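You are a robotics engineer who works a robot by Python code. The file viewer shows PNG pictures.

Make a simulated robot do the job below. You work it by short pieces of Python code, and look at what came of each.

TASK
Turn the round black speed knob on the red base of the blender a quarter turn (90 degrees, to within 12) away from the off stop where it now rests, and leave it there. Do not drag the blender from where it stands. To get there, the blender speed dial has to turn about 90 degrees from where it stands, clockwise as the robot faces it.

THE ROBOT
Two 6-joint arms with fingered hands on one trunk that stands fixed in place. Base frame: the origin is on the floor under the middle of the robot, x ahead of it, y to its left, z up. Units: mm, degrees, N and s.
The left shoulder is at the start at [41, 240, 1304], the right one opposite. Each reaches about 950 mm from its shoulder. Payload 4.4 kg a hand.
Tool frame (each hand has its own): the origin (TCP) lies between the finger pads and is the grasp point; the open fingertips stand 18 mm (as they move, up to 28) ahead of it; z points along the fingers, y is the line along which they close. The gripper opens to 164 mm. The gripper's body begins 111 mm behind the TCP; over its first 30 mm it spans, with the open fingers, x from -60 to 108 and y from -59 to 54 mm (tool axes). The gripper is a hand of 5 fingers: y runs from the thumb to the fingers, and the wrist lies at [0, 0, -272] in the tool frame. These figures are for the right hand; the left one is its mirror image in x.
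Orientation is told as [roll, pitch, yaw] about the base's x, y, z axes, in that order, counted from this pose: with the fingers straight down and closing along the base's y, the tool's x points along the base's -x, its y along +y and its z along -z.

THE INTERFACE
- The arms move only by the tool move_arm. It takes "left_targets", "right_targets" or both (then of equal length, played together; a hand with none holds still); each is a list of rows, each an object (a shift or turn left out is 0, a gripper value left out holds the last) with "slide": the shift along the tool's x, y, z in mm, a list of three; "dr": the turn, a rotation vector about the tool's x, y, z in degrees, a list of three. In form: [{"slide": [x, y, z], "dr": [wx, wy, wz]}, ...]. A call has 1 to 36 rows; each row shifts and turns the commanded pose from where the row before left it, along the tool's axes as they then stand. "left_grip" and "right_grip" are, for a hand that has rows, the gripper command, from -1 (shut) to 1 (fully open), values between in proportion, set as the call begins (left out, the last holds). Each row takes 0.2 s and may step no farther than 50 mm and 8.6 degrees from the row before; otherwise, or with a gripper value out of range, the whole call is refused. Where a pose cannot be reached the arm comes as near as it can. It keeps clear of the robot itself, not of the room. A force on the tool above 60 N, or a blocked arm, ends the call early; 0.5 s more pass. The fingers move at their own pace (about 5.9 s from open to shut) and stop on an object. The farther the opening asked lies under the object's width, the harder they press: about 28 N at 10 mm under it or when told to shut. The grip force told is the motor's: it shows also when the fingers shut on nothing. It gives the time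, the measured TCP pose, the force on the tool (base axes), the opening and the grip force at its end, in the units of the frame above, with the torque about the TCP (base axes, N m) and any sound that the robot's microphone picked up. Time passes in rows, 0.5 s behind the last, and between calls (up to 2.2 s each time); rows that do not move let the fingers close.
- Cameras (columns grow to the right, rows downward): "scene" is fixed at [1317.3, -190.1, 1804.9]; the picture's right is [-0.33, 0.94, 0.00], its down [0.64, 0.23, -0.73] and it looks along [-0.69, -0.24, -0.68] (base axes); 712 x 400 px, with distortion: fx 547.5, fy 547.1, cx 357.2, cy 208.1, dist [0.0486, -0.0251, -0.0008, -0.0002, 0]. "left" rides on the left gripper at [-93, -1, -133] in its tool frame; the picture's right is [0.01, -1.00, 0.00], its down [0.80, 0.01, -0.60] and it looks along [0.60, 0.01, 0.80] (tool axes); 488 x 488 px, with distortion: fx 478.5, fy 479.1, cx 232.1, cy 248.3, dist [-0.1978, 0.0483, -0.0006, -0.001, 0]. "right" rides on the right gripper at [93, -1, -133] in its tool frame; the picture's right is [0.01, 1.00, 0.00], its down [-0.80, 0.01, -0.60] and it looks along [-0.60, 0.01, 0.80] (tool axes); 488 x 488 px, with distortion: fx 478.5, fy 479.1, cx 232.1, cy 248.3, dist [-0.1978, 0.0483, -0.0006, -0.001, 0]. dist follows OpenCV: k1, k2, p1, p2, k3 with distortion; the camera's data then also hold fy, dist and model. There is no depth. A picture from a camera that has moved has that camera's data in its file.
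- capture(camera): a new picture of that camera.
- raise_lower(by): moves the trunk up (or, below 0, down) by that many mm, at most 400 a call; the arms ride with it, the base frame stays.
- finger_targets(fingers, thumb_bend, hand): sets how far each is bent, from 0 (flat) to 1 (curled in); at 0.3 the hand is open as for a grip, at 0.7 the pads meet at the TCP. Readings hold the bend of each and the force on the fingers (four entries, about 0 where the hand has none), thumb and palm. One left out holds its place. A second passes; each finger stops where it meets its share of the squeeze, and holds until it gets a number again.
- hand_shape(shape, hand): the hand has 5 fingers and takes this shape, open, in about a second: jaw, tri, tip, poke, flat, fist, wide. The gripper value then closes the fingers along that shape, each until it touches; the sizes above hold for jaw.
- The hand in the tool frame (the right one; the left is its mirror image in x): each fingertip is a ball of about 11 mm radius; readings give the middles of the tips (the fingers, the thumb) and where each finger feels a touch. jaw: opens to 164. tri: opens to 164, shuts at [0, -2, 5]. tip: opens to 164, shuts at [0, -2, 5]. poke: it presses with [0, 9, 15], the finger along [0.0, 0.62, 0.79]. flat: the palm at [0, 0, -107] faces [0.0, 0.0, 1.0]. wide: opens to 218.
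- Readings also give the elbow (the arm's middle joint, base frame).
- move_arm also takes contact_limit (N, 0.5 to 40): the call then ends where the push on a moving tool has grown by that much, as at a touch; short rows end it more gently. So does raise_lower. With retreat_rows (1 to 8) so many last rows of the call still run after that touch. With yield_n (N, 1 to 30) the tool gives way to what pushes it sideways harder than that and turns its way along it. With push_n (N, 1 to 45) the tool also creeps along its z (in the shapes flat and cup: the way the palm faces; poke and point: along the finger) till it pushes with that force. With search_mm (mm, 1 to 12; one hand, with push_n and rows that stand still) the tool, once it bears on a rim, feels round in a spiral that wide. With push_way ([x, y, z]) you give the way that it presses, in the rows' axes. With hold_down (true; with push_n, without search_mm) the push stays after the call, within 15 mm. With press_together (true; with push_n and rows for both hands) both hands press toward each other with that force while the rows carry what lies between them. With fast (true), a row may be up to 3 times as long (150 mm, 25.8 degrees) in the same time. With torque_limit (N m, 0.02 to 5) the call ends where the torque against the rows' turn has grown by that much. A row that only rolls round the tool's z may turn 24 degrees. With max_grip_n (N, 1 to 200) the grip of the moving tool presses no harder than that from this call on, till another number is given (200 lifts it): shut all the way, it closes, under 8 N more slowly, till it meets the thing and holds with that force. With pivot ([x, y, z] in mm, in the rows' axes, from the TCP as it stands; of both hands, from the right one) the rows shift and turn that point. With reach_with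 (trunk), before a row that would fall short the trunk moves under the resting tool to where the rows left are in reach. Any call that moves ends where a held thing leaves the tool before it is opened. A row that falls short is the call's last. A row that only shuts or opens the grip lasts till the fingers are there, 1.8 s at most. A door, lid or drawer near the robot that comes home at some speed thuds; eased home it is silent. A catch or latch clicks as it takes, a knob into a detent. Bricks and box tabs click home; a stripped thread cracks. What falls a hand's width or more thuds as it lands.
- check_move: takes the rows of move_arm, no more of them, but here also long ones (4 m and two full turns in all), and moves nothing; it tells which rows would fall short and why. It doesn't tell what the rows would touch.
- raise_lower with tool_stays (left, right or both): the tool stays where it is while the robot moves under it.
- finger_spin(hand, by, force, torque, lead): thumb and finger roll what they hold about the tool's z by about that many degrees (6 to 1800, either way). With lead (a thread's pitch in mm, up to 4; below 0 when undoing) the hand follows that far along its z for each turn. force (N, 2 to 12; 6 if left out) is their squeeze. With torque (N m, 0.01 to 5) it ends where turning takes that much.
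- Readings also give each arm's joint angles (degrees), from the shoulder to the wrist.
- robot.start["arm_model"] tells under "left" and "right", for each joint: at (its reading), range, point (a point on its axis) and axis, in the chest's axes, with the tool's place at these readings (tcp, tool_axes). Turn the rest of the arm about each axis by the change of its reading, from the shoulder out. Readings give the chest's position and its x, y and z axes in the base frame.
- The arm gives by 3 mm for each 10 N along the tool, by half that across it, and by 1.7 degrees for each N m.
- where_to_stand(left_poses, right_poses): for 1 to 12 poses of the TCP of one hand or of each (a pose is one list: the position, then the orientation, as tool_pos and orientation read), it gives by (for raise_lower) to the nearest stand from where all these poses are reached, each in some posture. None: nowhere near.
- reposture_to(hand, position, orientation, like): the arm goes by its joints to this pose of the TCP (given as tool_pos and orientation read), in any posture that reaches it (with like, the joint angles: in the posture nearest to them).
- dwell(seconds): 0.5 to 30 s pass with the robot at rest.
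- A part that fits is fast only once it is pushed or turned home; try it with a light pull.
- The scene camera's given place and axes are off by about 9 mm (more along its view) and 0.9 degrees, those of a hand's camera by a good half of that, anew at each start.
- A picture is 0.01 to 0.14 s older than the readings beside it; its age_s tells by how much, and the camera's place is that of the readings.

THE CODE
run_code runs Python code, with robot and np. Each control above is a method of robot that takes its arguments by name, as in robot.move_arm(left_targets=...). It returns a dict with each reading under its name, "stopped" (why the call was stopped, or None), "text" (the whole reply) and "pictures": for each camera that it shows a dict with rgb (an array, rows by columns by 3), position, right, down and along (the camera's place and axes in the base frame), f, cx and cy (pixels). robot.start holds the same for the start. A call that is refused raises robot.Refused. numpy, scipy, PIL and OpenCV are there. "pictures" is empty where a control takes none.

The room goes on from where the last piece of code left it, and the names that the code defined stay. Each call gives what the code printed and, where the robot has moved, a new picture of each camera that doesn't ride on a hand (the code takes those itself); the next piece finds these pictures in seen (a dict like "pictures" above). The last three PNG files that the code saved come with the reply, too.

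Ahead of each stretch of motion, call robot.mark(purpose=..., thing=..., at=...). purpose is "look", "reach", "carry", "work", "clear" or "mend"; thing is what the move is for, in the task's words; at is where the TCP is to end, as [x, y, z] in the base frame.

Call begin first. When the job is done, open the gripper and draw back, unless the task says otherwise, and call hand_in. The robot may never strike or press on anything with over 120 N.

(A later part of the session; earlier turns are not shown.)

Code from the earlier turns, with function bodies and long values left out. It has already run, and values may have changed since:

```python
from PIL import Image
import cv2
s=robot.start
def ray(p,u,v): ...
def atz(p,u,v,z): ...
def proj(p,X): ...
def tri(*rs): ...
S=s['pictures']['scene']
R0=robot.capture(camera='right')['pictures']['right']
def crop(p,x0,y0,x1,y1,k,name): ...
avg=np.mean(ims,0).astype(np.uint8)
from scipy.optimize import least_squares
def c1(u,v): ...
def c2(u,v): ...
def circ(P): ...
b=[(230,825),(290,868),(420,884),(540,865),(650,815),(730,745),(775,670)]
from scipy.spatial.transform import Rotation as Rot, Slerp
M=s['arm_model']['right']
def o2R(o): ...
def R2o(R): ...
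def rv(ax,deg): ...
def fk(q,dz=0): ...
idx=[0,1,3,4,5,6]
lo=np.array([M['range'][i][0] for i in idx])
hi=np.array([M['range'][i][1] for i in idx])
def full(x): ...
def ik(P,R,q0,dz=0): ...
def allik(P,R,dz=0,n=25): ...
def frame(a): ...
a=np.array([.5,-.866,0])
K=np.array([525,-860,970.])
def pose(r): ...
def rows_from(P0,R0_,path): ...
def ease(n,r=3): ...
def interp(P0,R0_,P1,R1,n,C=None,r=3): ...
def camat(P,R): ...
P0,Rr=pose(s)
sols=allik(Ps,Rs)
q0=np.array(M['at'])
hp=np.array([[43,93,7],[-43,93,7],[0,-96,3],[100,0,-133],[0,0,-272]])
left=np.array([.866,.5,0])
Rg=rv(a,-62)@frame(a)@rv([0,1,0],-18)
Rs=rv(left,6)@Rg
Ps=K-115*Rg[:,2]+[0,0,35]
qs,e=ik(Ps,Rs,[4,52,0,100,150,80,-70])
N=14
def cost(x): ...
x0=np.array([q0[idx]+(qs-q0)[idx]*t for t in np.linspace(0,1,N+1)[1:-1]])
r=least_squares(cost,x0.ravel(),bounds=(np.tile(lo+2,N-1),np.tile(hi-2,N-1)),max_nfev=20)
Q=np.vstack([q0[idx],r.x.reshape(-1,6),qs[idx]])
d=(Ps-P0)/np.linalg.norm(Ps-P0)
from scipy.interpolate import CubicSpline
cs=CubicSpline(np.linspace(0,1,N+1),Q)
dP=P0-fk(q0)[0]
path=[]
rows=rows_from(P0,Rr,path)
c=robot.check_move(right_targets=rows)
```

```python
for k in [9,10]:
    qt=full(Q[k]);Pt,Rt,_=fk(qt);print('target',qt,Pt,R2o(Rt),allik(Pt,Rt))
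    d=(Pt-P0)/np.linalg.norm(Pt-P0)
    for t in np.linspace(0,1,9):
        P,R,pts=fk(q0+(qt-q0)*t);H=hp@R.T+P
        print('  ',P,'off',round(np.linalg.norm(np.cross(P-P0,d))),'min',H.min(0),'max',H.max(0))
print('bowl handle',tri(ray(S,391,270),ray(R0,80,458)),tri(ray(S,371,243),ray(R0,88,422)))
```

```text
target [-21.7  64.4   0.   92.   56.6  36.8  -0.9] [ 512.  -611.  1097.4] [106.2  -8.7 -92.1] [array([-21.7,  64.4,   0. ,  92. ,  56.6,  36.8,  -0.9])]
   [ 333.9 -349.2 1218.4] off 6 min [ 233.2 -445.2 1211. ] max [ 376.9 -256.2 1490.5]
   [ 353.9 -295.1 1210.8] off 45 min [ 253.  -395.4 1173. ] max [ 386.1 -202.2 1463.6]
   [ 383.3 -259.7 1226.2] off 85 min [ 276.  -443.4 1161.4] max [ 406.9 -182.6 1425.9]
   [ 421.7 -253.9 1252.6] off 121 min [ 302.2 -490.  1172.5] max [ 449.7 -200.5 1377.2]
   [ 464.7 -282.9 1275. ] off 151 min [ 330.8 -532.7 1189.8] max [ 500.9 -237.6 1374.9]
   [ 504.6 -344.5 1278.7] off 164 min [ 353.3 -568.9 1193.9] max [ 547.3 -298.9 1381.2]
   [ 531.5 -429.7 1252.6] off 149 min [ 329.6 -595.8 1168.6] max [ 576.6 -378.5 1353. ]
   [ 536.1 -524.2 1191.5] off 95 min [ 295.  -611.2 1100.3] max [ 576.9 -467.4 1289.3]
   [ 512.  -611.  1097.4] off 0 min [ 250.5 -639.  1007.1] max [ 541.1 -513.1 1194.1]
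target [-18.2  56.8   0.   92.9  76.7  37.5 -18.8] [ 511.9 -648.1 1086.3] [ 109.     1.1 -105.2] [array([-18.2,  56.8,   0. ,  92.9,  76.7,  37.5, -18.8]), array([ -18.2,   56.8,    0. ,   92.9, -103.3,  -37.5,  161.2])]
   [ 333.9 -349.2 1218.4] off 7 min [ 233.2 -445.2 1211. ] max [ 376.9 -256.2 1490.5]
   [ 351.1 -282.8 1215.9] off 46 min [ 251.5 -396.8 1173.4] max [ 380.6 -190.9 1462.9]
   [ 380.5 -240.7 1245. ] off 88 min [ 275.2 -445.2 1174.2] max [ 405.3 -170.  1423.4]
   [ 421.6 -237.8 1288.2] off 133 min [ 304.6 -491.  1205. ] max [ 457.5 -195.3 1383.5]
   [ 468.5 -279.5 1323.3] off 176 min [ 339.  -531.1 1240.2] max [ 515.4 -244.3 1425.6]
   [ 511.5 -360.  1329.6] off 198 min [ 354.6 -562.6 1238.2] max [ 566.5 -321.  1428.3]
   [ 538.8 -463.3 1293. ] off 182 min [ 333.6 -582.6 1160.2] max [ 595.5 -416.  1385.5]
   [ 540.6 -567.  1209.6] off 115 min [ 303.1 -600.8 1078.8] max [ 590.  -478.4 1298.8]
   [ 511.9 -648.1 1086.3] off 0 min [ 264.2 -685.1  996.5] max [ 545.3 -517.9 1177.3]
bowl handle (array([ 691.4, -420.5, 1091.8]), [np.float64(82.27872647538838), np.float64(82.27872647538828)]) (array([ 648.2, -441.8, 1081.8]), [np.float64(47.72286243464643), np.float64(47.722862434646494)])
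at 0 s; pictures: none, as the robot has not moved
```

```python
def show(r):
    for k in ['stopped','clock','right_tool_pos','right_orientation','right_wrist_force','right_moment','right_gripper_width','right_grip_force','right_finger forces','right_fingertips','right_joint angles','left_tool_pos','chest position']: print(k,r.get(k))
    for k in r:
        if k not in s and k!='text': print('*',k,r[k])
qt=full(Q[9]);Pt,Rt,_=fk(qt)
robot.mark(purpose='reach',thing='blender speed knob',at=Ps.round().tolist())
r=robot.reposture_to(hand='right',position=Pt.tolist(),orientation=R2o(Rt).tolist(),like=qt.tolist());show(r)
if r['stopped'] is None and np.abs(np.array(r['right_joint angles'])-qt).max()<20:
    P1,R1=pose(r);path=[]
    for t in ease(15,2):
        P,R,_=fk(full(cs((9+5*t)/14)));path.append((P,Rot.from_matrix(R).as_matrix()))
    rows=rows_from(P1,R1,path)
    c=robot.check_move(right_targets=rows);print(c['text'])
    if 'right hand would fall short' not in c or 'row ' not in str(c['right hand would fall short']):
        r=robot.move_arm(right_targets=rows,right_grip=-0.25);show(r)
        R1p=robot.capture(camera='right')['pictures']['right']
        crop(R1p,0,0,488,488,2,'r1.png')
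```

```text
Traceback (most recent call last):
  File "code10", line 8, in <module>
    r=robot.reposture_to(hand='right',position=Pt.tolist(),orientation=R2o(Rt).tolist(),like=qt.tolist());show(r)
Refused: it found no way there; nothing moved
at 0 s; pictures: scene
```

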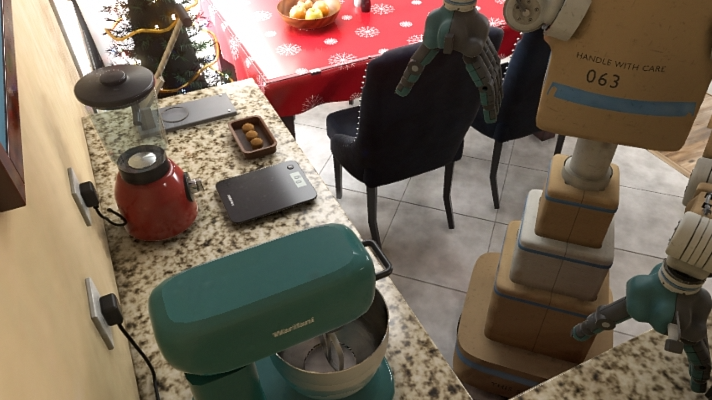

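```python
for k in [7,8,9,10,11,12,14]:
    qt=full(Q[k]);Pt,Rt,_=fk(qt)
    w=robot.where_to_stand(right_poses=[Pt.tolist()+R2o(Rt).tolist()]);print(k,Pt,R2o(Rt),w['text'])
    c=robot.check_move(right_targets=rows_from(P0,Rr,[(Pt,Rot.from_matrix(Rt).as_matrix())]));print('    ',c['text'][:260])
```

```text
7 [ 508.1 -532.8 1113.9] [ 90.1 -22.4 -61.2] by: 0.0
     right hand would fall short: row 1 (row 1: the arm can't take that pose from this posture; short by 241.0 mm and 87.0 degrees; another posture of the arm reaches the last pose; with reach_with the robot looks for a place from which the rows are in reach)
right
8 [ 511.  -572.2 1106.4] [100.  -16.9 -77.7] by: 0.0
     right hand would fall short: row 1 (row 1: the arm can't take that pose from this posture; short by 276.0 mm and 103.0 degrees; another posture of the arm reaches the last pose; with reach_with the robot looks for a place from which the rows are in reach)
righ
9 [ 512.  -611.  1097.4] [106.2  -8.7 -92.1] by: 0.0
     right hand would fall short: row 1 (row 1: the arm can't take that pose from this posture; short by 310.0 mm and 117.0 degrees; another posture of the arm reaches the last pose; with reach_with the robot looks for a place from which the rows are in reach)
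righ
10 [ 511.9 -648.1 1086.3] [ 109.     1.1 -105.2] by: 0.0
     right hand would fall short: row 1 (row 1: the arm can't take that pose from this posture; short by 343.0 mm and 131.0 degrees; another posture of the arm reaches the last pose; with reach_with the robot looks for a place from which the rows are in reach)
righ
11 [ 511.3 -682.7 1072.8] [ 108.3   11.4 -118.5] by: 0.0
     right hand would fall short: row 1 (row 1: the arm can't take that pose from this posture; short by 377.0 mm and 146.0 degrees; another posture of the arm reaches the last pose; with reach_with the robot looks for a place from which the rows are in reach)
righ
12 [ 510.  -713.4 1056.7] [ 102.6   20.6 -134.2] by: 0.0
     right hand would fall short: row 1 (row 1: the arm can't take that pose from this posture; short by 407.0 mm and 159.0 degrees; another posture of the arm reaches the last pose; with reach_with the robot looks for a place from which the rows are in reach)
righ
14 [ 497.5 -749.6 1021.7] [  74.5   24.3 -172.9] by: 0.0
     right hand would fall short: row 1 (row 1: joint 2 at its end (1 is at the shoulder); short by 461.0 mm and 168.0 degrees; another posture of the arm reaches the last pose; with reach_with the robot looks for a place from which the rows are in reach)
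right fin
at 0 s; pictures: scene
```

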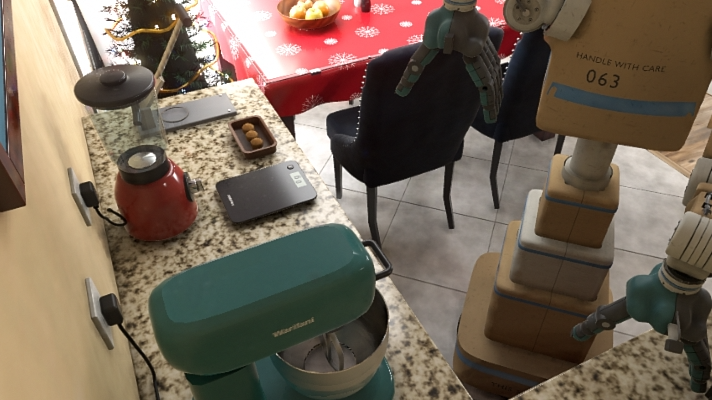

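```python
def detw(q):
    w=fk(q)[2][5];J=[]
    for i in [0,1,3]:
        q2=q.copy();q2[i]+=.1;J.append((fk(q2)[2][5]-w)/.1)
    return np.linalg.det(J)
for k in range(15):
    qt=full(Q[k]);Pt,Rt,_=fk(qt)
    dev=max(np.linalg.norm(fk(q0+(qt-q0)*t)[0]-(P0+(Pt-P0)*t)) for t in np.linspace(0,1,21))
    print(k,qt,round(detw(qt),1),round(dev))
```

```text
0 [  6.4 145.    0.  122.8 -37.9  68.5 111.3] 64.5 9
1 [  0.3 136.2   0.  115.  -37.3  67.4 104.3] 62.4 9
2 [ -5.2 127.5   0.  107.2 -34.1  65.2  95.6] 50.8 10
3 [-10.3 118.8   0.  100.1 -28.2  61.9  85.3] 28.9 21
4 [-15.2 110.    0.   94.3 -19.   57.7  73.4] -2.5 40
5 [-19.6 100.8   0.   90.6  -7.   52.8  60.1] -39.9 68
6 [-22.7  91.3   0.   89.2   6.9  47.7  46.1] -78.7 103
7 [-24.1  82.    0.   89.6  22.   43.   31.4] -114.4 144
8 [-23.7  72.9   0.   90.7  38.3  39.   16. ] -144.7 188
9 [-21.7  64.4   0.   92.   56.6  36.8  -0.9] -168.9 234
10 [-18.2  56.8   0.   92.9  76.7  37.5 -18.8] -187.3 282
11 [-13.4  50.5   0.   93.7  97.4  42.2 -37. ] -200.0 334
12 [ -7.   45.9   0.   94.3 117.2  52.  -53.9] -207.4 391
13 [  1.1  44.2   0.   93.8 135.1  66.4 -67.5] -212.2 451
14 [ 10.2  45.3   0.   90.6 151.4  82.6 -76.7] -218.8 506
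at 0 s; pictures: none, as the robot has not moved
```

```python
k0=6
qt=full(Q[k0]);Pt,Rt,_=fk(qt)
robot.mark(purpose='reach',thing='blender speed knob',at=Ps.round().tolist())
r=robot.reposture_to(hand='right',position=Pt.tolist(),orientation=R2o(Rt).tolist(),like=qt.tolist());show(r)
def short(c): return 'row ' in str(c.get('right hand would fall short',''))
if r['stopped'] is None and np.abs(np.array(r['right_joint angles'])-qt).max()<15:
    P1,R1=pose(r);path=[]
    for t in ease(23,2):
        P,R,_=fk(full(cs((k0+(14-k0)*t)/14)));path.append((P,Rot.from_matrix(R).as_matrix()))
    rows=rows_from(P1,R1,path)
    c=robot.check_move(right_targets=rows);print(c['text'])
    if not short(c):
        r=robot.move_arm(right_targets=rows,right_grip=-0.25);show(r)
        R1p=robot.capture(camera='right')['pictures']['right']
        crop(R1p,0,0,488,488,2,'r1.png')
```

```text
stopped None
clock 2.8
right_tool_pos [506.3, -496.7, 1117.4]
right_orientation [76.8, -24.0, -43.5]
right_wrist_force [0.5, -0.2, 0.1]
right_moment [0.02, -0.01, 0.01]
right_gripper_width 163.9
right_grip_force 0.1
right_finger forces [0.0, 0.0, 0.0, 0.0, 0.0, 0.0]
right_fingertips [[43.3, 93.1, 7.1], [13.9, 93.0, 7.2], [-13.8, 92.8, 6.6], [-42.8, 93.3, 6.7], [0.4, -96.4, 3.0]]
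right_joint angles [-24.1, 92.4, 0.0, 89.9, 9.4, 47.6, 43.9]
left_tool_pos [635.2, 83.2, 947.9]
chest position [11.2, -5.6, 1294.4]
every row is in reach
right fingertips at the last pose, as now bent (base frame): [[500.0, -778.0, 1124.0], [474.0, -782.0, 1112.0], [448.0, -785.0, 1100.0], [422.0, -788.0, 1088.0], [529.0, -721.0, 941.0]]
stopped None
clock 7.8
right_tool_pos [493.9, -750.5, 1024.2]
right_orientation [74.7, 24.5, -172.5]
right_wrist_force [0.2, 0.1, 0.0]
right_moment [0.02, 0.0, -0.01]
right_gripper_width 61.5
right_grip_force 0.0
right_finger forces [0.1, 0.1, 0.0, 0.0, 0.0, 0.0]
right_fingertips [[43.7, 42.3, 5.7], [13.3, 42.4, 5.4], [-13.6, 41.9, 6.6], [-43.0, 42.6, 5.6], [-0.3, -45.6, 3.7]]
right_joint angles [8.1, 46.7, 0.0, 93.9, 152.3, 83.9, -76.1]
left_tool_pos [634.7, 83.0, 948.0]
chest position [10.9, -4.9, 1293.9]
* right joints allow a turn about the tool's z of [240.0, -90.0]
at 8 s; pictures: scene, r1.png
```

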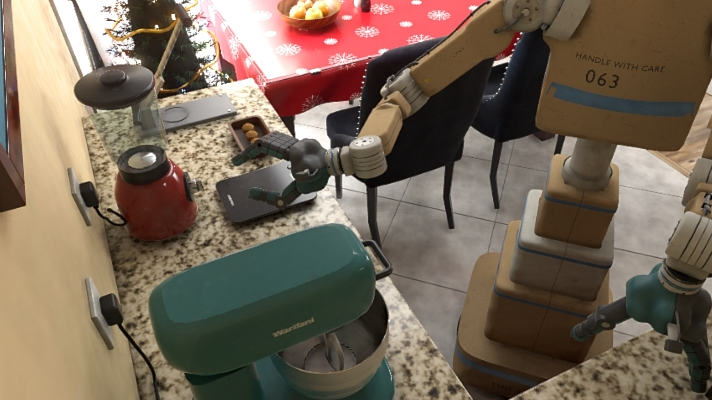

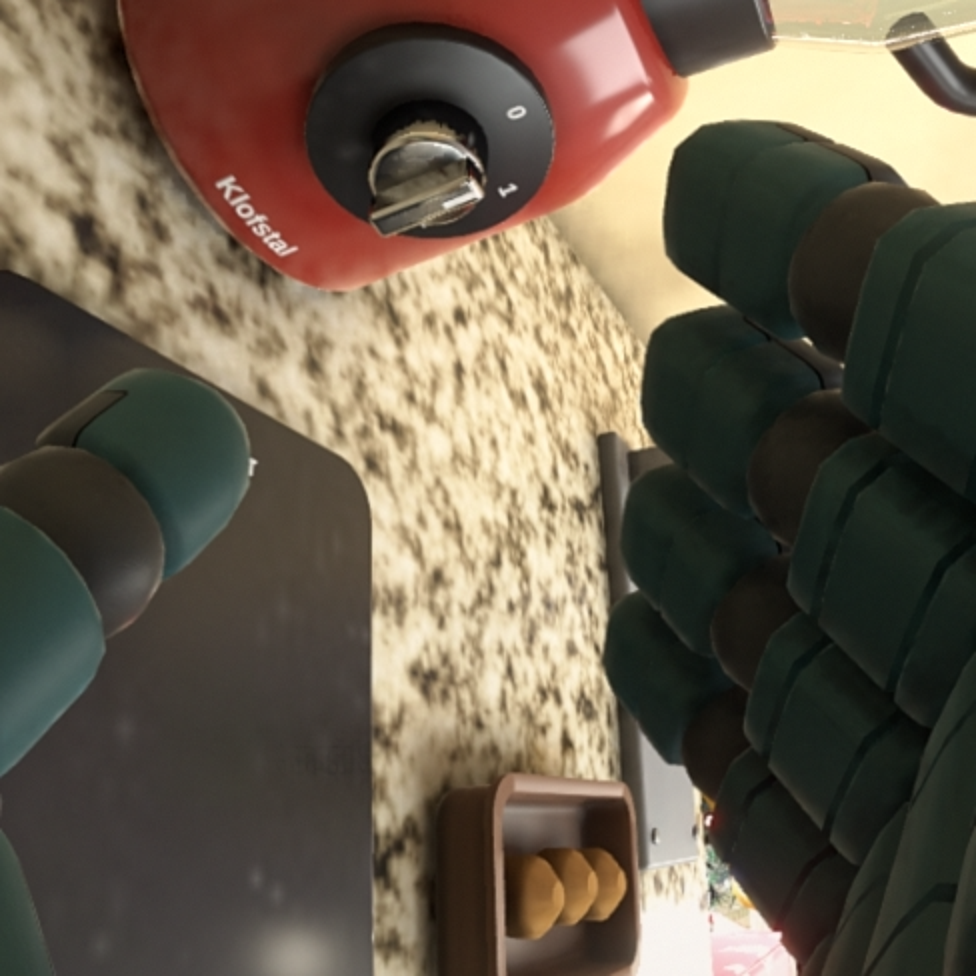

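```python
def cap(c,n=6):
    ps=[robot.capture(camera=c)['pictures'][c] for i in range(n)]
    d=dict(ps[0]);d['rgb']=np.mean([p['rgb'].astype(float) for p in ps],0).astype(np.uint8);return d
R1p=cap('right');S1=cap('scene');r1=r
print({k:np.round(v,3).tolist() for k,v in R1p.items() if k in['position','right','down','along']})
g=(255*(R1p['rgb']/255.)**.7).astype(np.uint8)
crop(g,140,0,290,135,8,'r1c.png')
crop(S1,170,160,220,215,18,'s1c.png')
P1,R1=pose(r1);T=np.array(r1['right_fingertips'])@R1.T+P1
print(proj(S1,T),proj(R1p,T))
im=cv2.resize(S1['rgb'][120:230,200:350],None,fx=8,fy=8,interpolation=cv2.INTER_CUBIC)
for (u,v),t in zip(proj(S1,T),T):
    cv2.circle(im,(int((u-200+.5)*8),int((v-120+.5)*8)),int(8*11*547/np.dot(t-S1['position'],S1['along'])),(255,255,0),1)
Image.fromarray(im).save('s1h.png')
```

```text
{'position': [547.5, -613.8, 1092.7], 'right': [-0.35, -0.313, 0.883], 'down': [-0.867, 0.466, -0.179], 'along': [-0.356, -0.828, -0.434]}
[[229.3 155.4]
 [235.  152.4]
 [239.3 150.1]
 [244.6 147.2]
 [247.3 188.6]] [[376.  107.3]
 [361.3 193.7]
 [347.1 254.8]
 [337.6 313.4]
 [104.5 226.9]]
at 8 s; pictures: r1c.png, s1c.png, s1h.png
```

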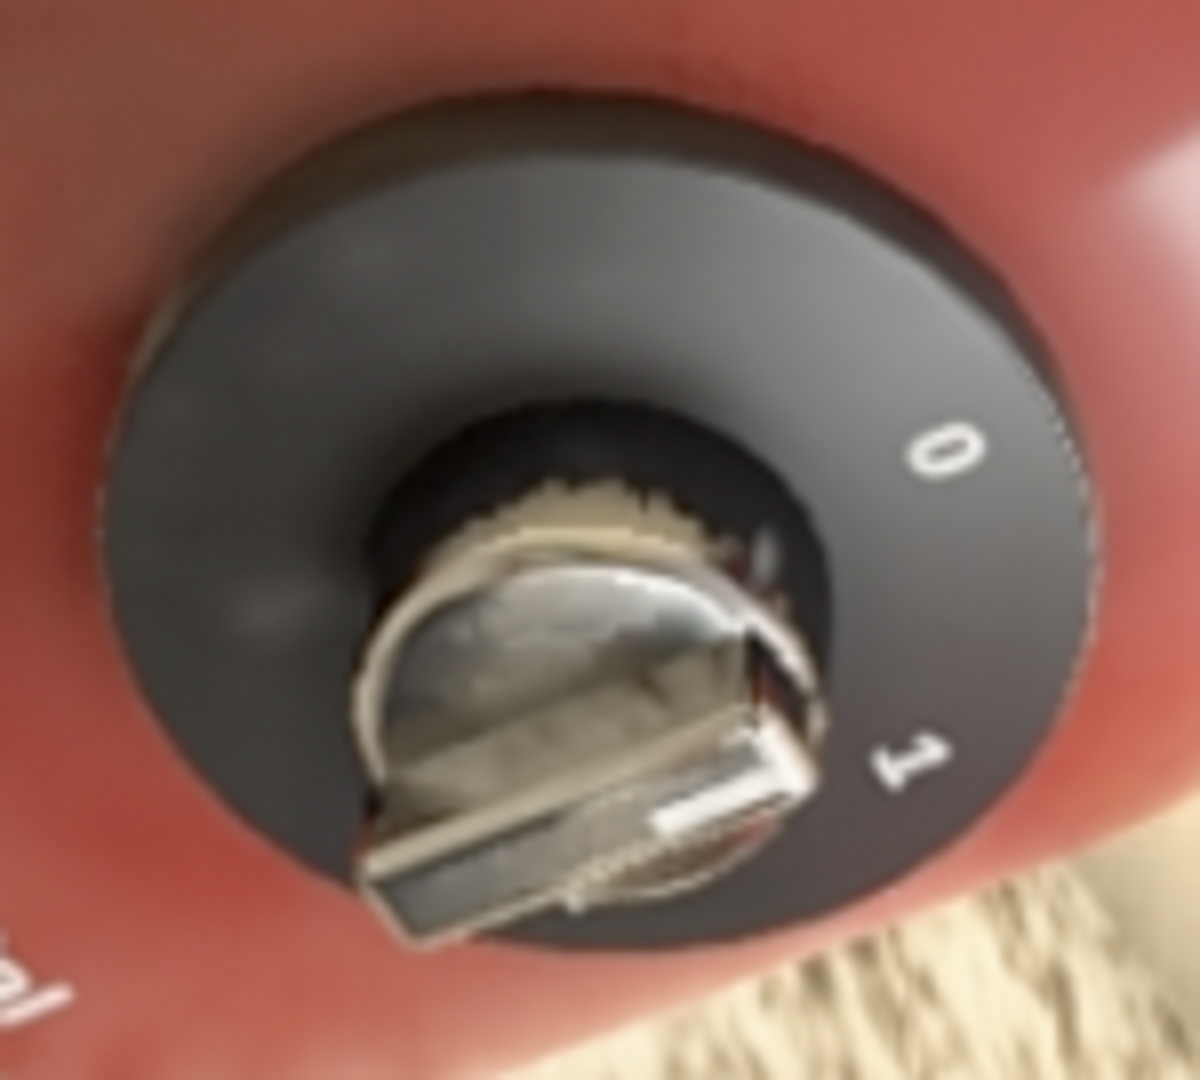

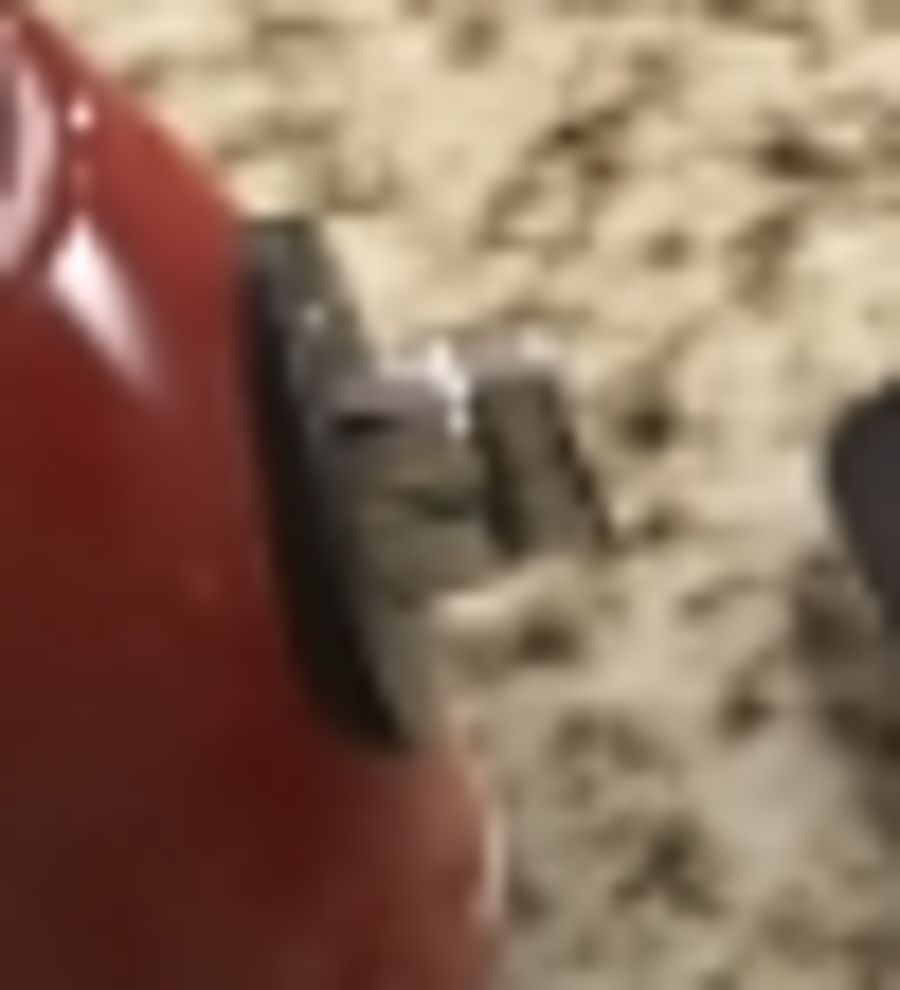

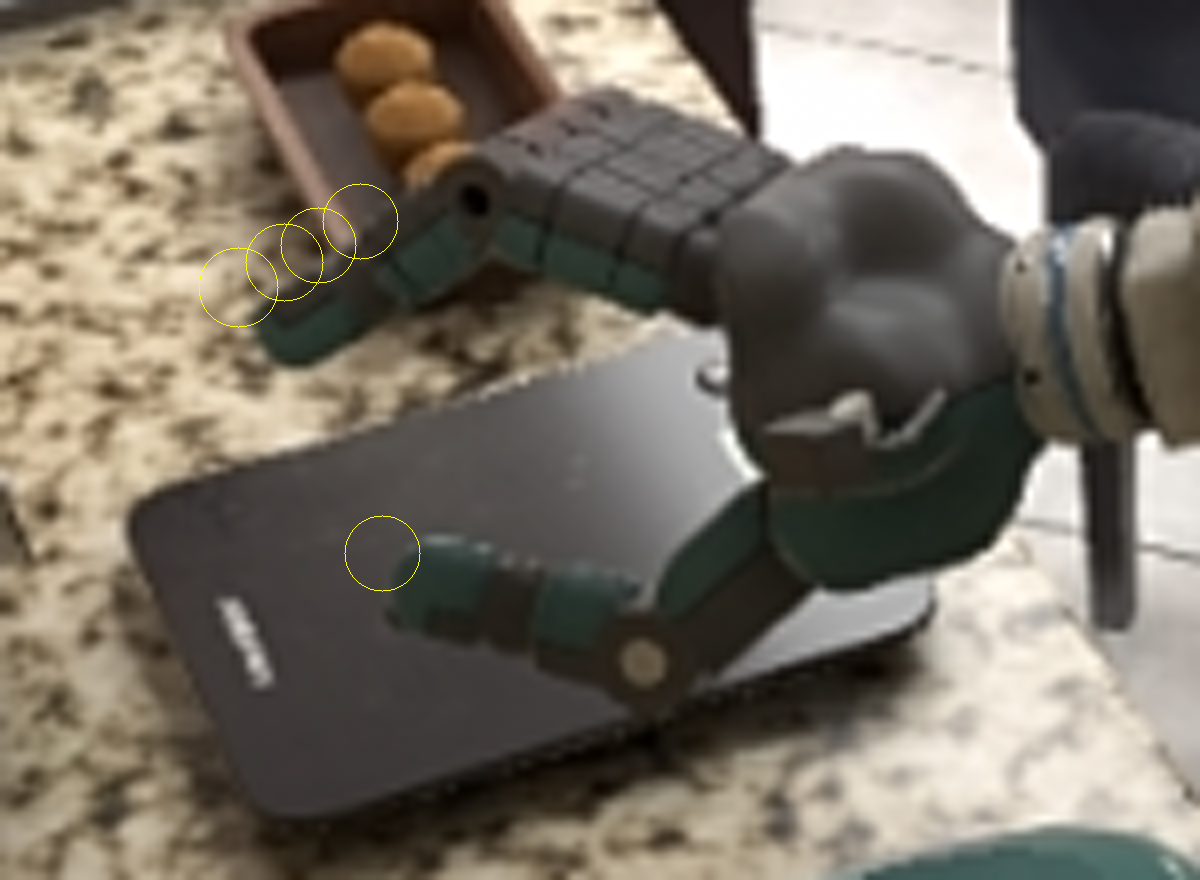

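```python
S0=dict(S);S0['rgb']=avg
def over(p,box,k,pts,rad=None,gam=.7):
    x0,y0,x1,y1=box
    im=cv2.resize((255*(p['rgb'][y0:y1,x0:x1]/255.)**gam).astype(np.uint8),None,fx=k,fy=k,interpolation=cv2.INTER_CUBIC)
    for t in pts:
        if rad:
            F=frame(t-p['position']);th=np.linspace(0,6.283,40)
            uv=proj(p,t+rad*(np.outer(np.cos(th),F[:,0])+np.outer(np.sin(th),F[:,1])))
        else: uv=proj(p,t)
        for u,v in uv: cv2.circle(im,(int((u-x0+.5)*k),int((v-y0+.5)*k)),1,(255,255,0),-1)
    return im
Tr0=np.array(s['right_fingertips'])@Rr.T+P0
Tl0=np.array(s['left_fingertips'])@o2R(s['left_orientation']).T+np.array(s['left_tool_pos'])
print(proj(S,Tr0),proj(S,Tl0))
Image.fromarray(np.vstack([over(S0,(370,60,520,130),8,Tr0,11),over(S0,(560,310,710,400),8,Tl0,11)])).save('a.png')
Tn=np.array([[43,42.3,5.8],[14,42.3,5.8],[-14,42.3,5.8],[-43,42.3,5.8],[0,-45.6,3.7]])
Image.fromarray(over(R1p,(0,0,488,488),3,Tn@R1.T+P1,11,.55)).save('b.png')
Image.fromarray(over(S0,(180,80,330,230),8,[])).save('c.png')
```

```text
[[491.5  92.2]
 [489.1  99.6]
 [486.6 106.5]
 [484.3 114.4]
 [396.5  85.1]] [[686.6 385.5]
 [685.9 371.5]
 [684.5 357.5]
 [683.3 344.5]
 [571.  332.2]]
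at 8 s; pictures: a.png, b.png, c.png
```

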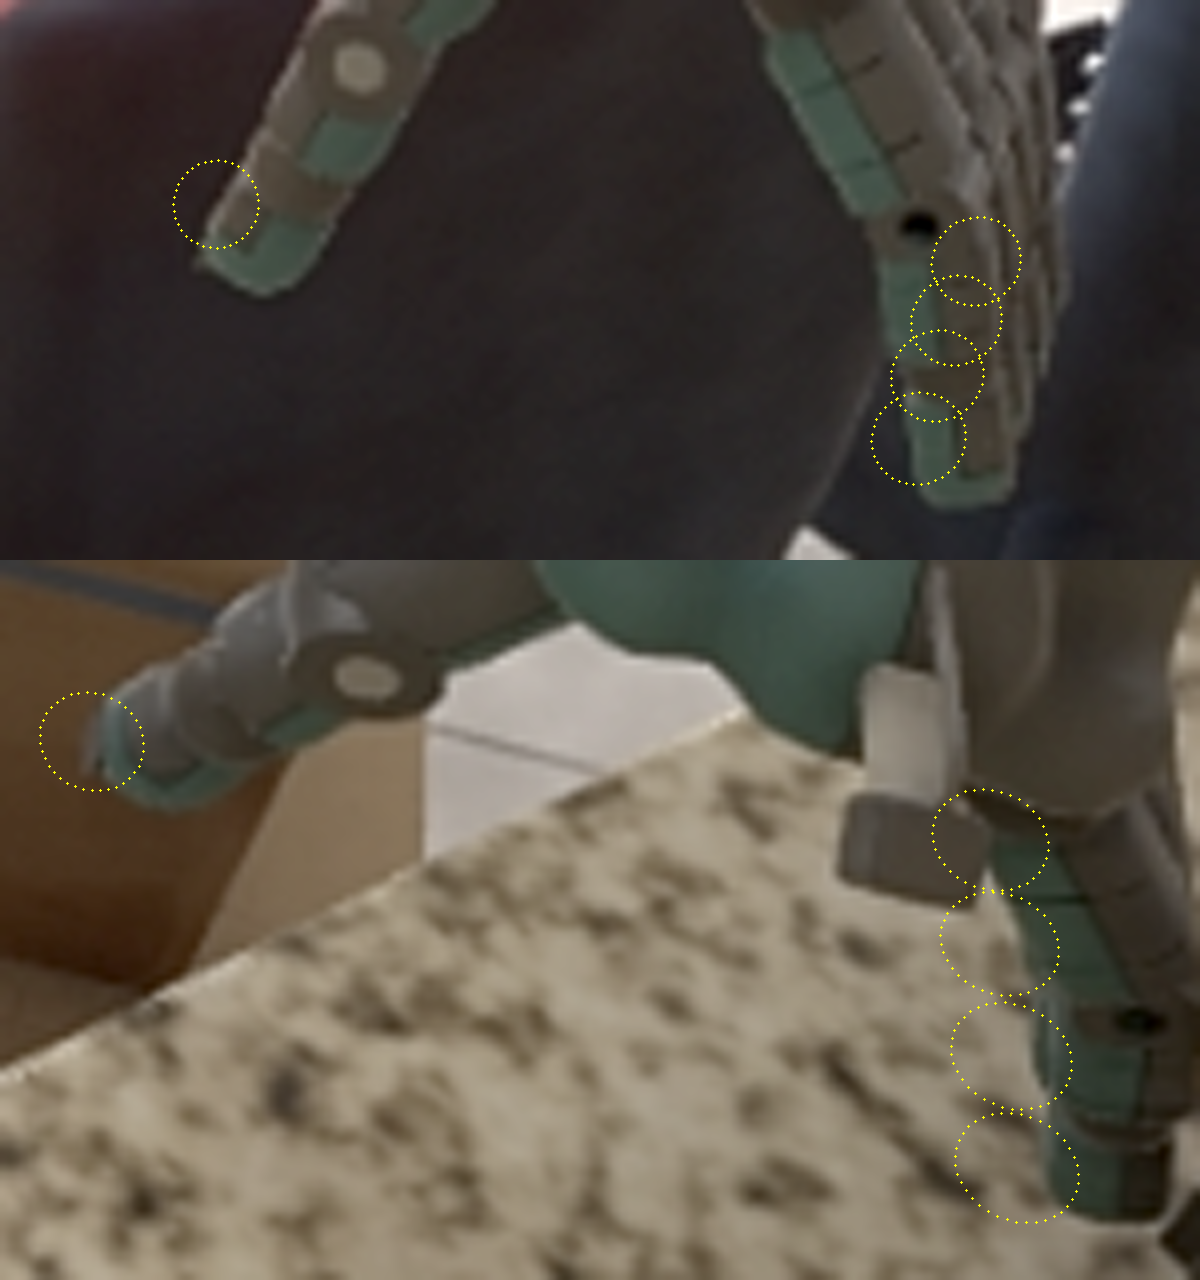

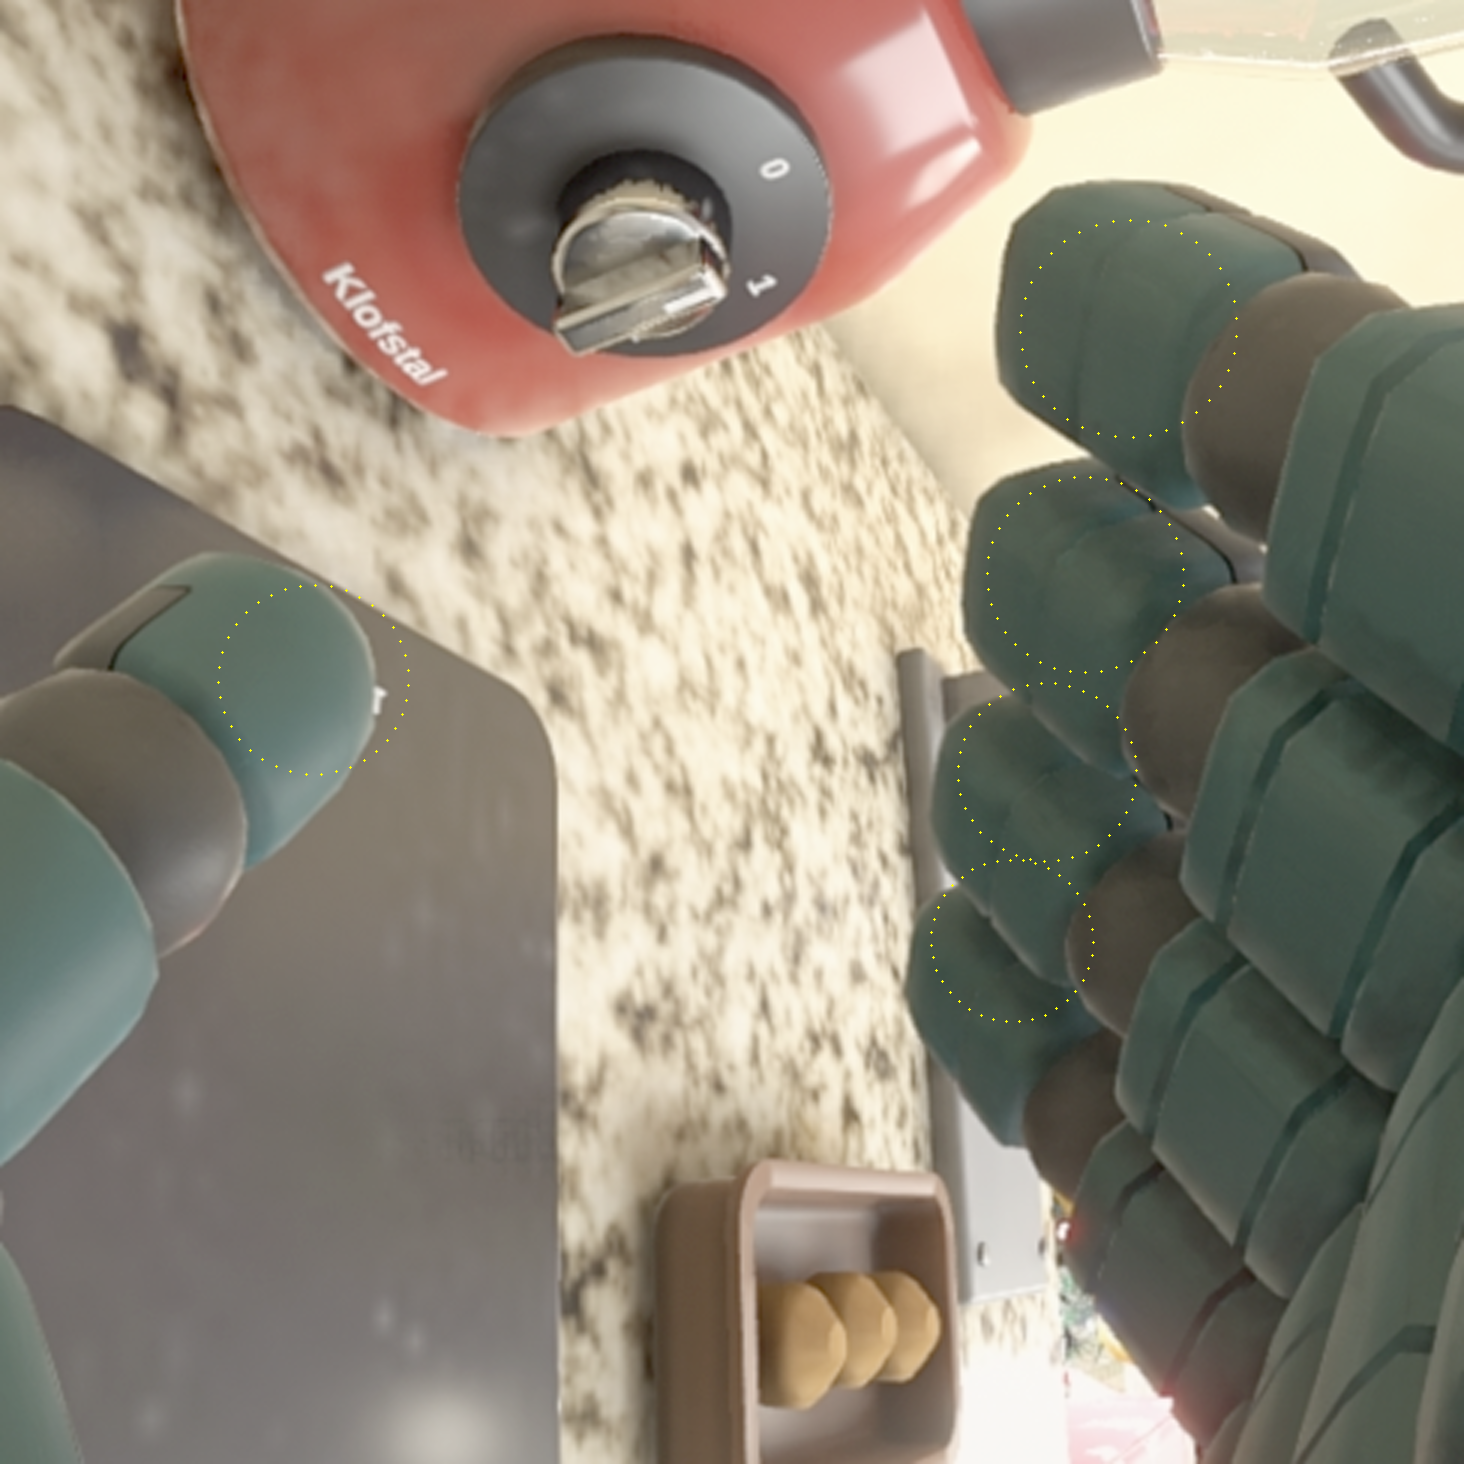

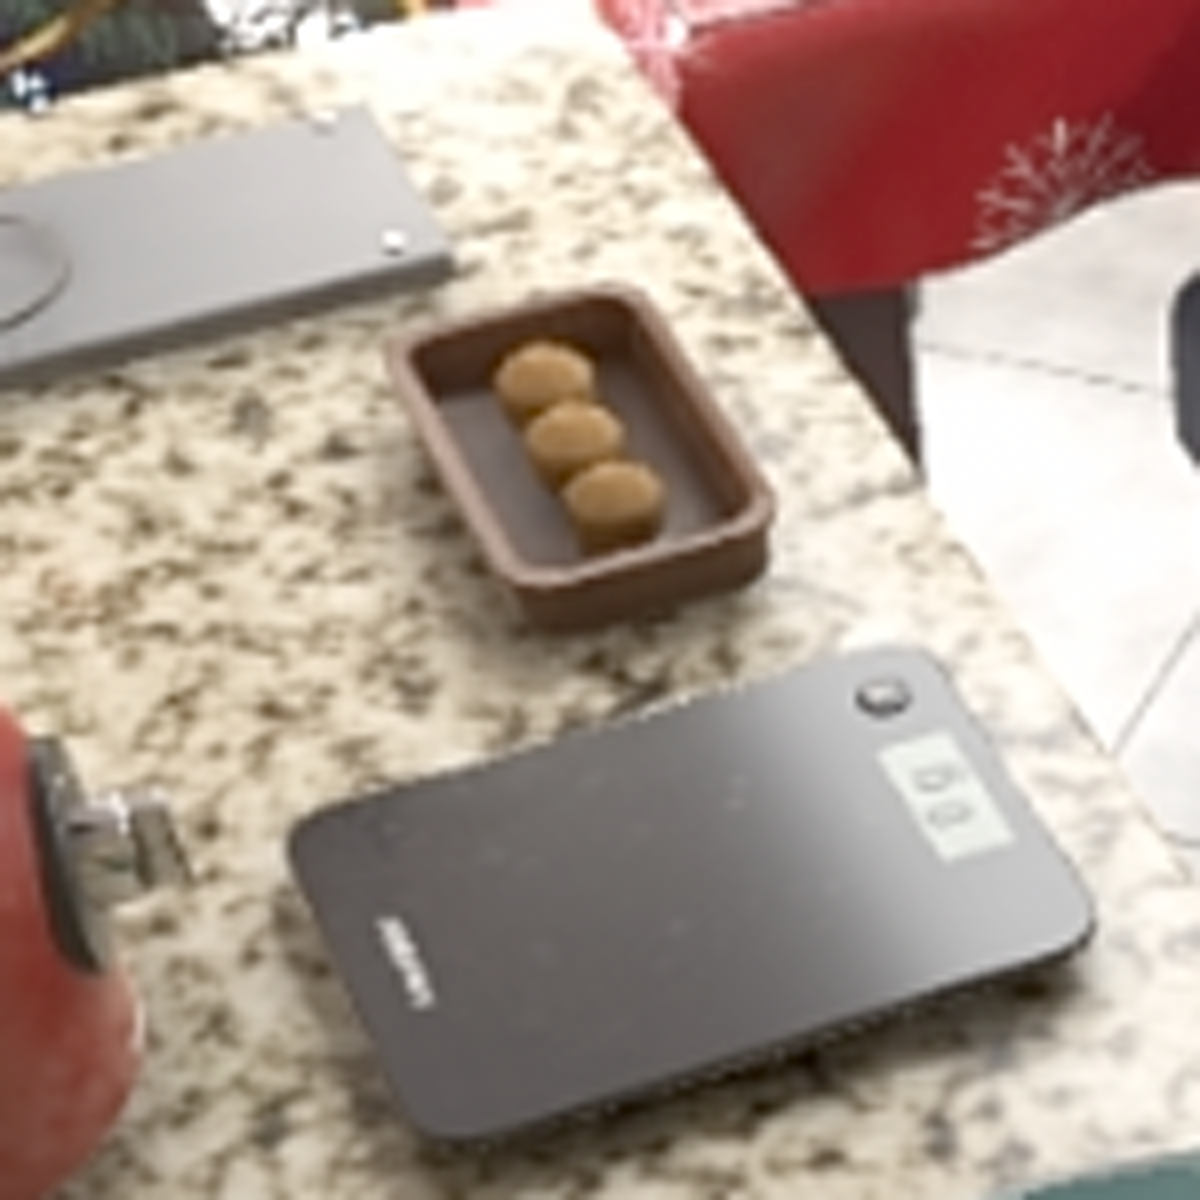

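```python
def px(x0,y0,k): return lambda u,v:np.array([x0+(u+.5)/k-.5,y0+(v+.5)/k-.5])
A1,A2,SH,Bp,Cp,RC,SC=px(370,60,8),px(560,310,8),px(200,120,8),px(0,0,3),px(180,80,8),px(140,0,8),px(170,160,18)
def adj(p,x):
    d=dict(p);Rm=np.array([p['right'],p['down'],p['along']]).T
    d['position']=np.array(p['position'])+Rm@x[:3];Rn=Rm@Rot.from_rotvec(np.radians(x[3:6])).as_matrix()
    d['right'],d['down'],d['along']=Rn.T;return d
T1=Tn@R1.T+P1
sk=[(Tr0[4],A1(268,248)),(Tr0[3],A1(965,460)),(Tl0[4],A2(160,195)),(Tl0[0],A2(1112,610)),(T1[4],SH(435,582)),(T1[0],SH(292,326))]
hk=[(T1[i],proj(R1p,T1[i])[0]+np.array(o)/3) for i,o in enumerate([(-26,-15),(-25,-8),(-26,0),(-24,0),(-36,-15)])]
cm=[(Bp(838,1343),Cp(612,487)),(Bp(888,1328),Cp(573,428)),(Bp(935,1326),Cp(543,366)),(Bp(984,1253),Cp(394,242)),(Bp(972,1301),Cp(453,250)),(Bp(380,700),Cp(386,921)),(Bp(541,712),Cp(291,832)),(Bp(757,1180),Cp(528,580)),(Bp(937,1187),Cp(402,350))]
pan=[RC(*q) for q in [(103,520),(135,395),(230,275),(380,185),(570,152),(760,185),(930,275),(1050,410),(1098,560),(1065,715),(960,850),(800,930),(630,950),(330,885),(210,780),(130,650)]]
cb=[RC(*q) for q in [(368,545),(410,470),(490,415),(590,398),(700,425),(785,495),(830,590)]]
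ct=[RC(*q) for q in [(355,720),(380,635),(450,560),(560,528),(680,550),(770,610),(825,715),(775,835),(690,890),(620,903)]]
rid=[RC(*q) for q in [(358,875),(412,948),(822,780),(765,712)]]
def onplane(p,uv,C,n):
    o,d=ray(p,*uv);return o+d*np.dot(C-o,n)/np.dot(d,n)
def axis(az,el): az,el=np.radians([az,el]);return np.array([np.cos(az)*np.cos(el),np.sin(az)*np.cos(el),np.sin(el)])
def ridge(C,n,H,L,W,th):
    F=rv(-n,th)@frame(-n);return np.array([C+n*H+F[:,0]*i*L/2+F[:,1]*j*W/2 for i,j in [(-1,-1),(-1,1),(1,1),(1,-1)]])
def res(x,elw=3):
    Sc,Hc=adj(S,x[:6]),adj(R1p,x[6:12]);C=x[12:15];n=axis(*x[15:17]);Rp,Rk,h,H,L,W,th=x[17:24];X=x[24:].reshape(-1,3)
    r=[x[:3]/6,x[3:6]/.55,x[6:9]/3,x[9:12]/.3,[x[16]/elw]]
    r+=[(proj(Sc,P)[0]-u)/.8 for P,u in sk]+[(proj(Hc,P)[0]-u)/[3,6] for P,u in hk]
    for P,(u,v) in zip(X,cm): r+=[(proj(Hc,P)[0]-u)/1.5,(proj(Sc,P)[0]-v)/.7]
    r+=[[(X[5,2]-X[6,2])/1,(X[7,2]-X[8,2])/1,(X[0,2]-X[2,2])/1]]
    r+=[[(np.linalg.norm(onplane(Hc,u,C,n)-C)-Rp)/.25 for u in pan],[(np.linalg.norm(onplane(Hc,u,C,n)-C)-Rk)/.4 for u in cb],[(np.linalg.norm(onplane(Hc,u,C+n*h,n)-C-n*h)-Rk+.5)/.6 for u in ct]]
    G=ridge(C,n,H,L,W,th);r+=[(proj(Hc,G)-rid).ravel()/1]
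    r+=[(proj(Sc,G[0])[0]-SC(615,545))/.6,(proj(Sc,G[3])[0]-SC(558,372))/.6,(proj(Sc,C)[0]-SC(368,485))/.6]
    return np.concatenate(r)
x0=np.r_[np.zeros(12),536,-879,970,120,0,36,16,18,29,30,7,0,np.ravel([tri(ray(R1p,*u),ray(S,*v))[0] for u,v in cm])]
for elw in [10,.01]:
    f=least_squares(res,x0,args=(elw,));x=f.x;sd=np.sqrt(np.diag(np.linalg.inv(f.jac.T@f.jac)))
    print(f.cost,len(f.fun));print(x[:12].round(2).tolist());print(x[12:24]);print(sd[12:24]);print(x[24:].reshape(-1,3))
Sc=adj(S,x[:6]);Hc=adj(R1p,x[6:12])
for z in [890,900,910]:
    print(z,circ([atz(Sc,*c1(*q),z+5) for q in b])[0],[atz(Sc,u,v,z)@[1,-1,0] for u,v in [(330,185),(420,328),(470,398)]],[atz(adj(R0,x[6:12]),u,v,z)@[1,-1,0] for u,v in [(0,85),(180,232),(354,370)]])
```

```text
37.14624970071046 121
[-13.0, 4.38, -0.52, 0.59, -0.05, 0.47, 3.37, 0.68, 4.48, 0.38, 0.2, 0.16]
[ 540.9 -884.2  988.1  122.7    2.1   35.6   16.6   15.    26.    32.1
    7.    -1.5]
[1.1 2.  1.2 0.4 0.4 0.3 0.2 0.4 0.5 0.6 0.6 1.2]
[[  268.6  -859.8   941.1]
 [  241.5  -888.6   940.4]
 [  212.1  -915.2   941.1]
 [  130.4 -1024.5   918.2]
 [  124.5 -1004.    915.2]
 [  475.9  -835.4   920.9]
 [  447.3  -885.9   921. ]
 [  318.2  -869.1   933.1]
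 [  214.6  -973.2   933. ]]
50.241307359266735 121
[-11.1, 2.86, -1.13, 0.53, -0.15, 0.52, 1.65, 1.57, 3.92, 0.75, 0.67, 0.83]
[ 541.5 -883.9  990.3  122.9    0.    35.8   16.8   14.6   25.5   32.6
    7.    -2.4]
[1.1 2.  1.1 0.4 0.  0.3 0.2 0.4 0.5 0.7 0.6 1.2]
[[  268.2  -861.3   940.2]
 [  240.9  -890.3   939.6]
 [  211.2  -917.    940.2]
 [  131.8 -1024.7   919.2]
 [  125.4 -1004.6   915.7]
 [  477.4  -835.    922.8]
 [  448.8  -885.7   923. ]
 [  319.4  -869.3   933.7]
 [  215.3  -973.9   933.6]]
890 [ 567.3 -973.9   84.6] [np.float64(955.1579024923091), np.float64(979.3920518449752), np.float64(974.05186388613)] [np.float64(957.279278426062), np.float64(962.855524105049), np.float64(967.371492668671)]
900 [ 575.7 -965.4   83.7] [np.float64(961.3762375487016), np.float64(985.3451212651817), np.float64(980.0633867034679)] [np.float64(949.5442298011831), np.float64(954.9979726006353), np.float64(959.4147311966952)]
910 [ 584.  -956.9   82.7] [np.float64(967.5945726050942), np.float64(991.2981906853881), np.float64(986.0749095208059)] [np.float64(941.8091811763039), np.float64(947.1404210962219), np.float64(951.4579697247195)]
at 8 s; pictures: none, as the robot has not moved
```

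```python
f=least_squares(res,x0,args=(1.,));xb=f.x;Sc=adj(S,xb[:6]);Hc=adj(R1p,xb[6:12]);print(xb[12:24],xb[24:].reshape(-1,3)[5:7])
def tool_pt(uv,P,R,xx): return R.T@(onplane(Sc,uv,P+R[:,0]*xx,R[:,0])-P)
print('61mm thumb joint',tool_pt(SH(642,658),P1,R1,14),'outer',tool_pt(SH(650,715),P1,R1,14),'tip',tool_pt(SH(435,582),P1,R1,0),'base',tool_pt(SH(785,540),P1,R1,5))
print('61mm finger joint',tool_pt(SH(477,197),P1,R1,56),'outer',tool_pt(SH(470,150),P1,R1,56),'far outer',tool_pt(SH(603,90),P1,R1,-55),'tip',tool_pt(SH(292,326),P1,R1,43),'base',tool_pt(SH(715,280),P1,R1,55))
print('open thumb joint',tool_pt(A1(360,68),P0,Rr,-14),'finger joint',tool_pt(A1(918,223),P0,Rr,-56))
zs=xb[24:].reshape(-1,3)[5:7,2].mean()
print('scale edge hand',[atz(Hc,*Bp(*q),zs) for q in [(30,412),(200,508),(500,677),(556,800),(558,1400)]])
print('scale edge scene',[atz(Sc,*Cp(*q),zs) for q in [(290,862),(415,1118),(470,1138),(1080,945),(935,660),(882,697)]])
print('base bottom',[[atz(Hc,*Bp(*q),z) for q in [(180,50),(235,205),(330,340),(440,420)]] for z in [900,910]])
for z in [895,905,915]: print(z,circ([atz(Hc,*Bp(*q),z) for q in [(180,50),(205,140),(235,205),(280,280),(330,340),(400,397)]]))
```

```text
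[ 541.  -884.1  988.4  122.7    1.8   35.7   16.7   14.9   25.9   32.2
    7.    -1.6] [[ 476.1 -835.4  921.2]
 [ 447.5 -885.8  921.3]]
61mm thumb joint [ 14.  -70.3 -59.6] outer [ 14. -87. -58.] tip [  0.  -43.6   1.9] base [   5.   -44.4 -105.3]
61mm finger joint [ 56.   69.8 -60.9] outer [ 56.   82.2 -62.1] far outer [-55.   79.8 -59.9] tip [43.  41.6  5.2] base [  55.    38.4 -120. ]
open thumb joint [-14.  -70.  -55.3] finger joint [-56.   73.3 -61.2]
scale edge hand [array([ 551.6, -785.5,  921.2]), array([ 525.5, -811.8,  921.2]), array([ 461.5, -876.3,  921.2]), array([ 429.4, -876.5,  921.2]), array([ 337.5, -783.2,  921.2])]
scale edge scene [array([ 459.4, -879. ,  921.2]), array([ 549.4, -786.3,  921.2]), array([ 551.8, -767.1,  921.2]), array([ 416.7, -632.2,  921.2]), array([ 301.2, -731.1,  921.2]), array([ 324.7, -739.5,  921.2])]
base bottom [[array([ 612.8, -891.4,  900. ]), array([ 577.2, -887.3,  900. ]), array([ 542.4, -900.1,  900. ]), array([ 513.6, -930.3,  900. ])], [array([ 609.3, -877.2,  910. ]), array([ 575.5, -873.4,  910. ]), array([ 542.4, -885.5,  910. ]), array([ 515.2, -914.1,  910. ])]]
895 (array([ 587.4, -975.2,   81.5]), array([-0.1,  0.2, -0.1,  0.1, -0.1,  0.1]))
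905 (array([ 585.2, -957.2,   77.4]), array([-0.1,  0.2, -0.1,  0.1, -0.1,  0. ]))
915 (array([ 583. , -939.2,   73.3]), array([-0.1,  0.2, -0.1,  0. , -0.1,  0. ]))
at 8 s; pictures: none, as the robot has not moved
```

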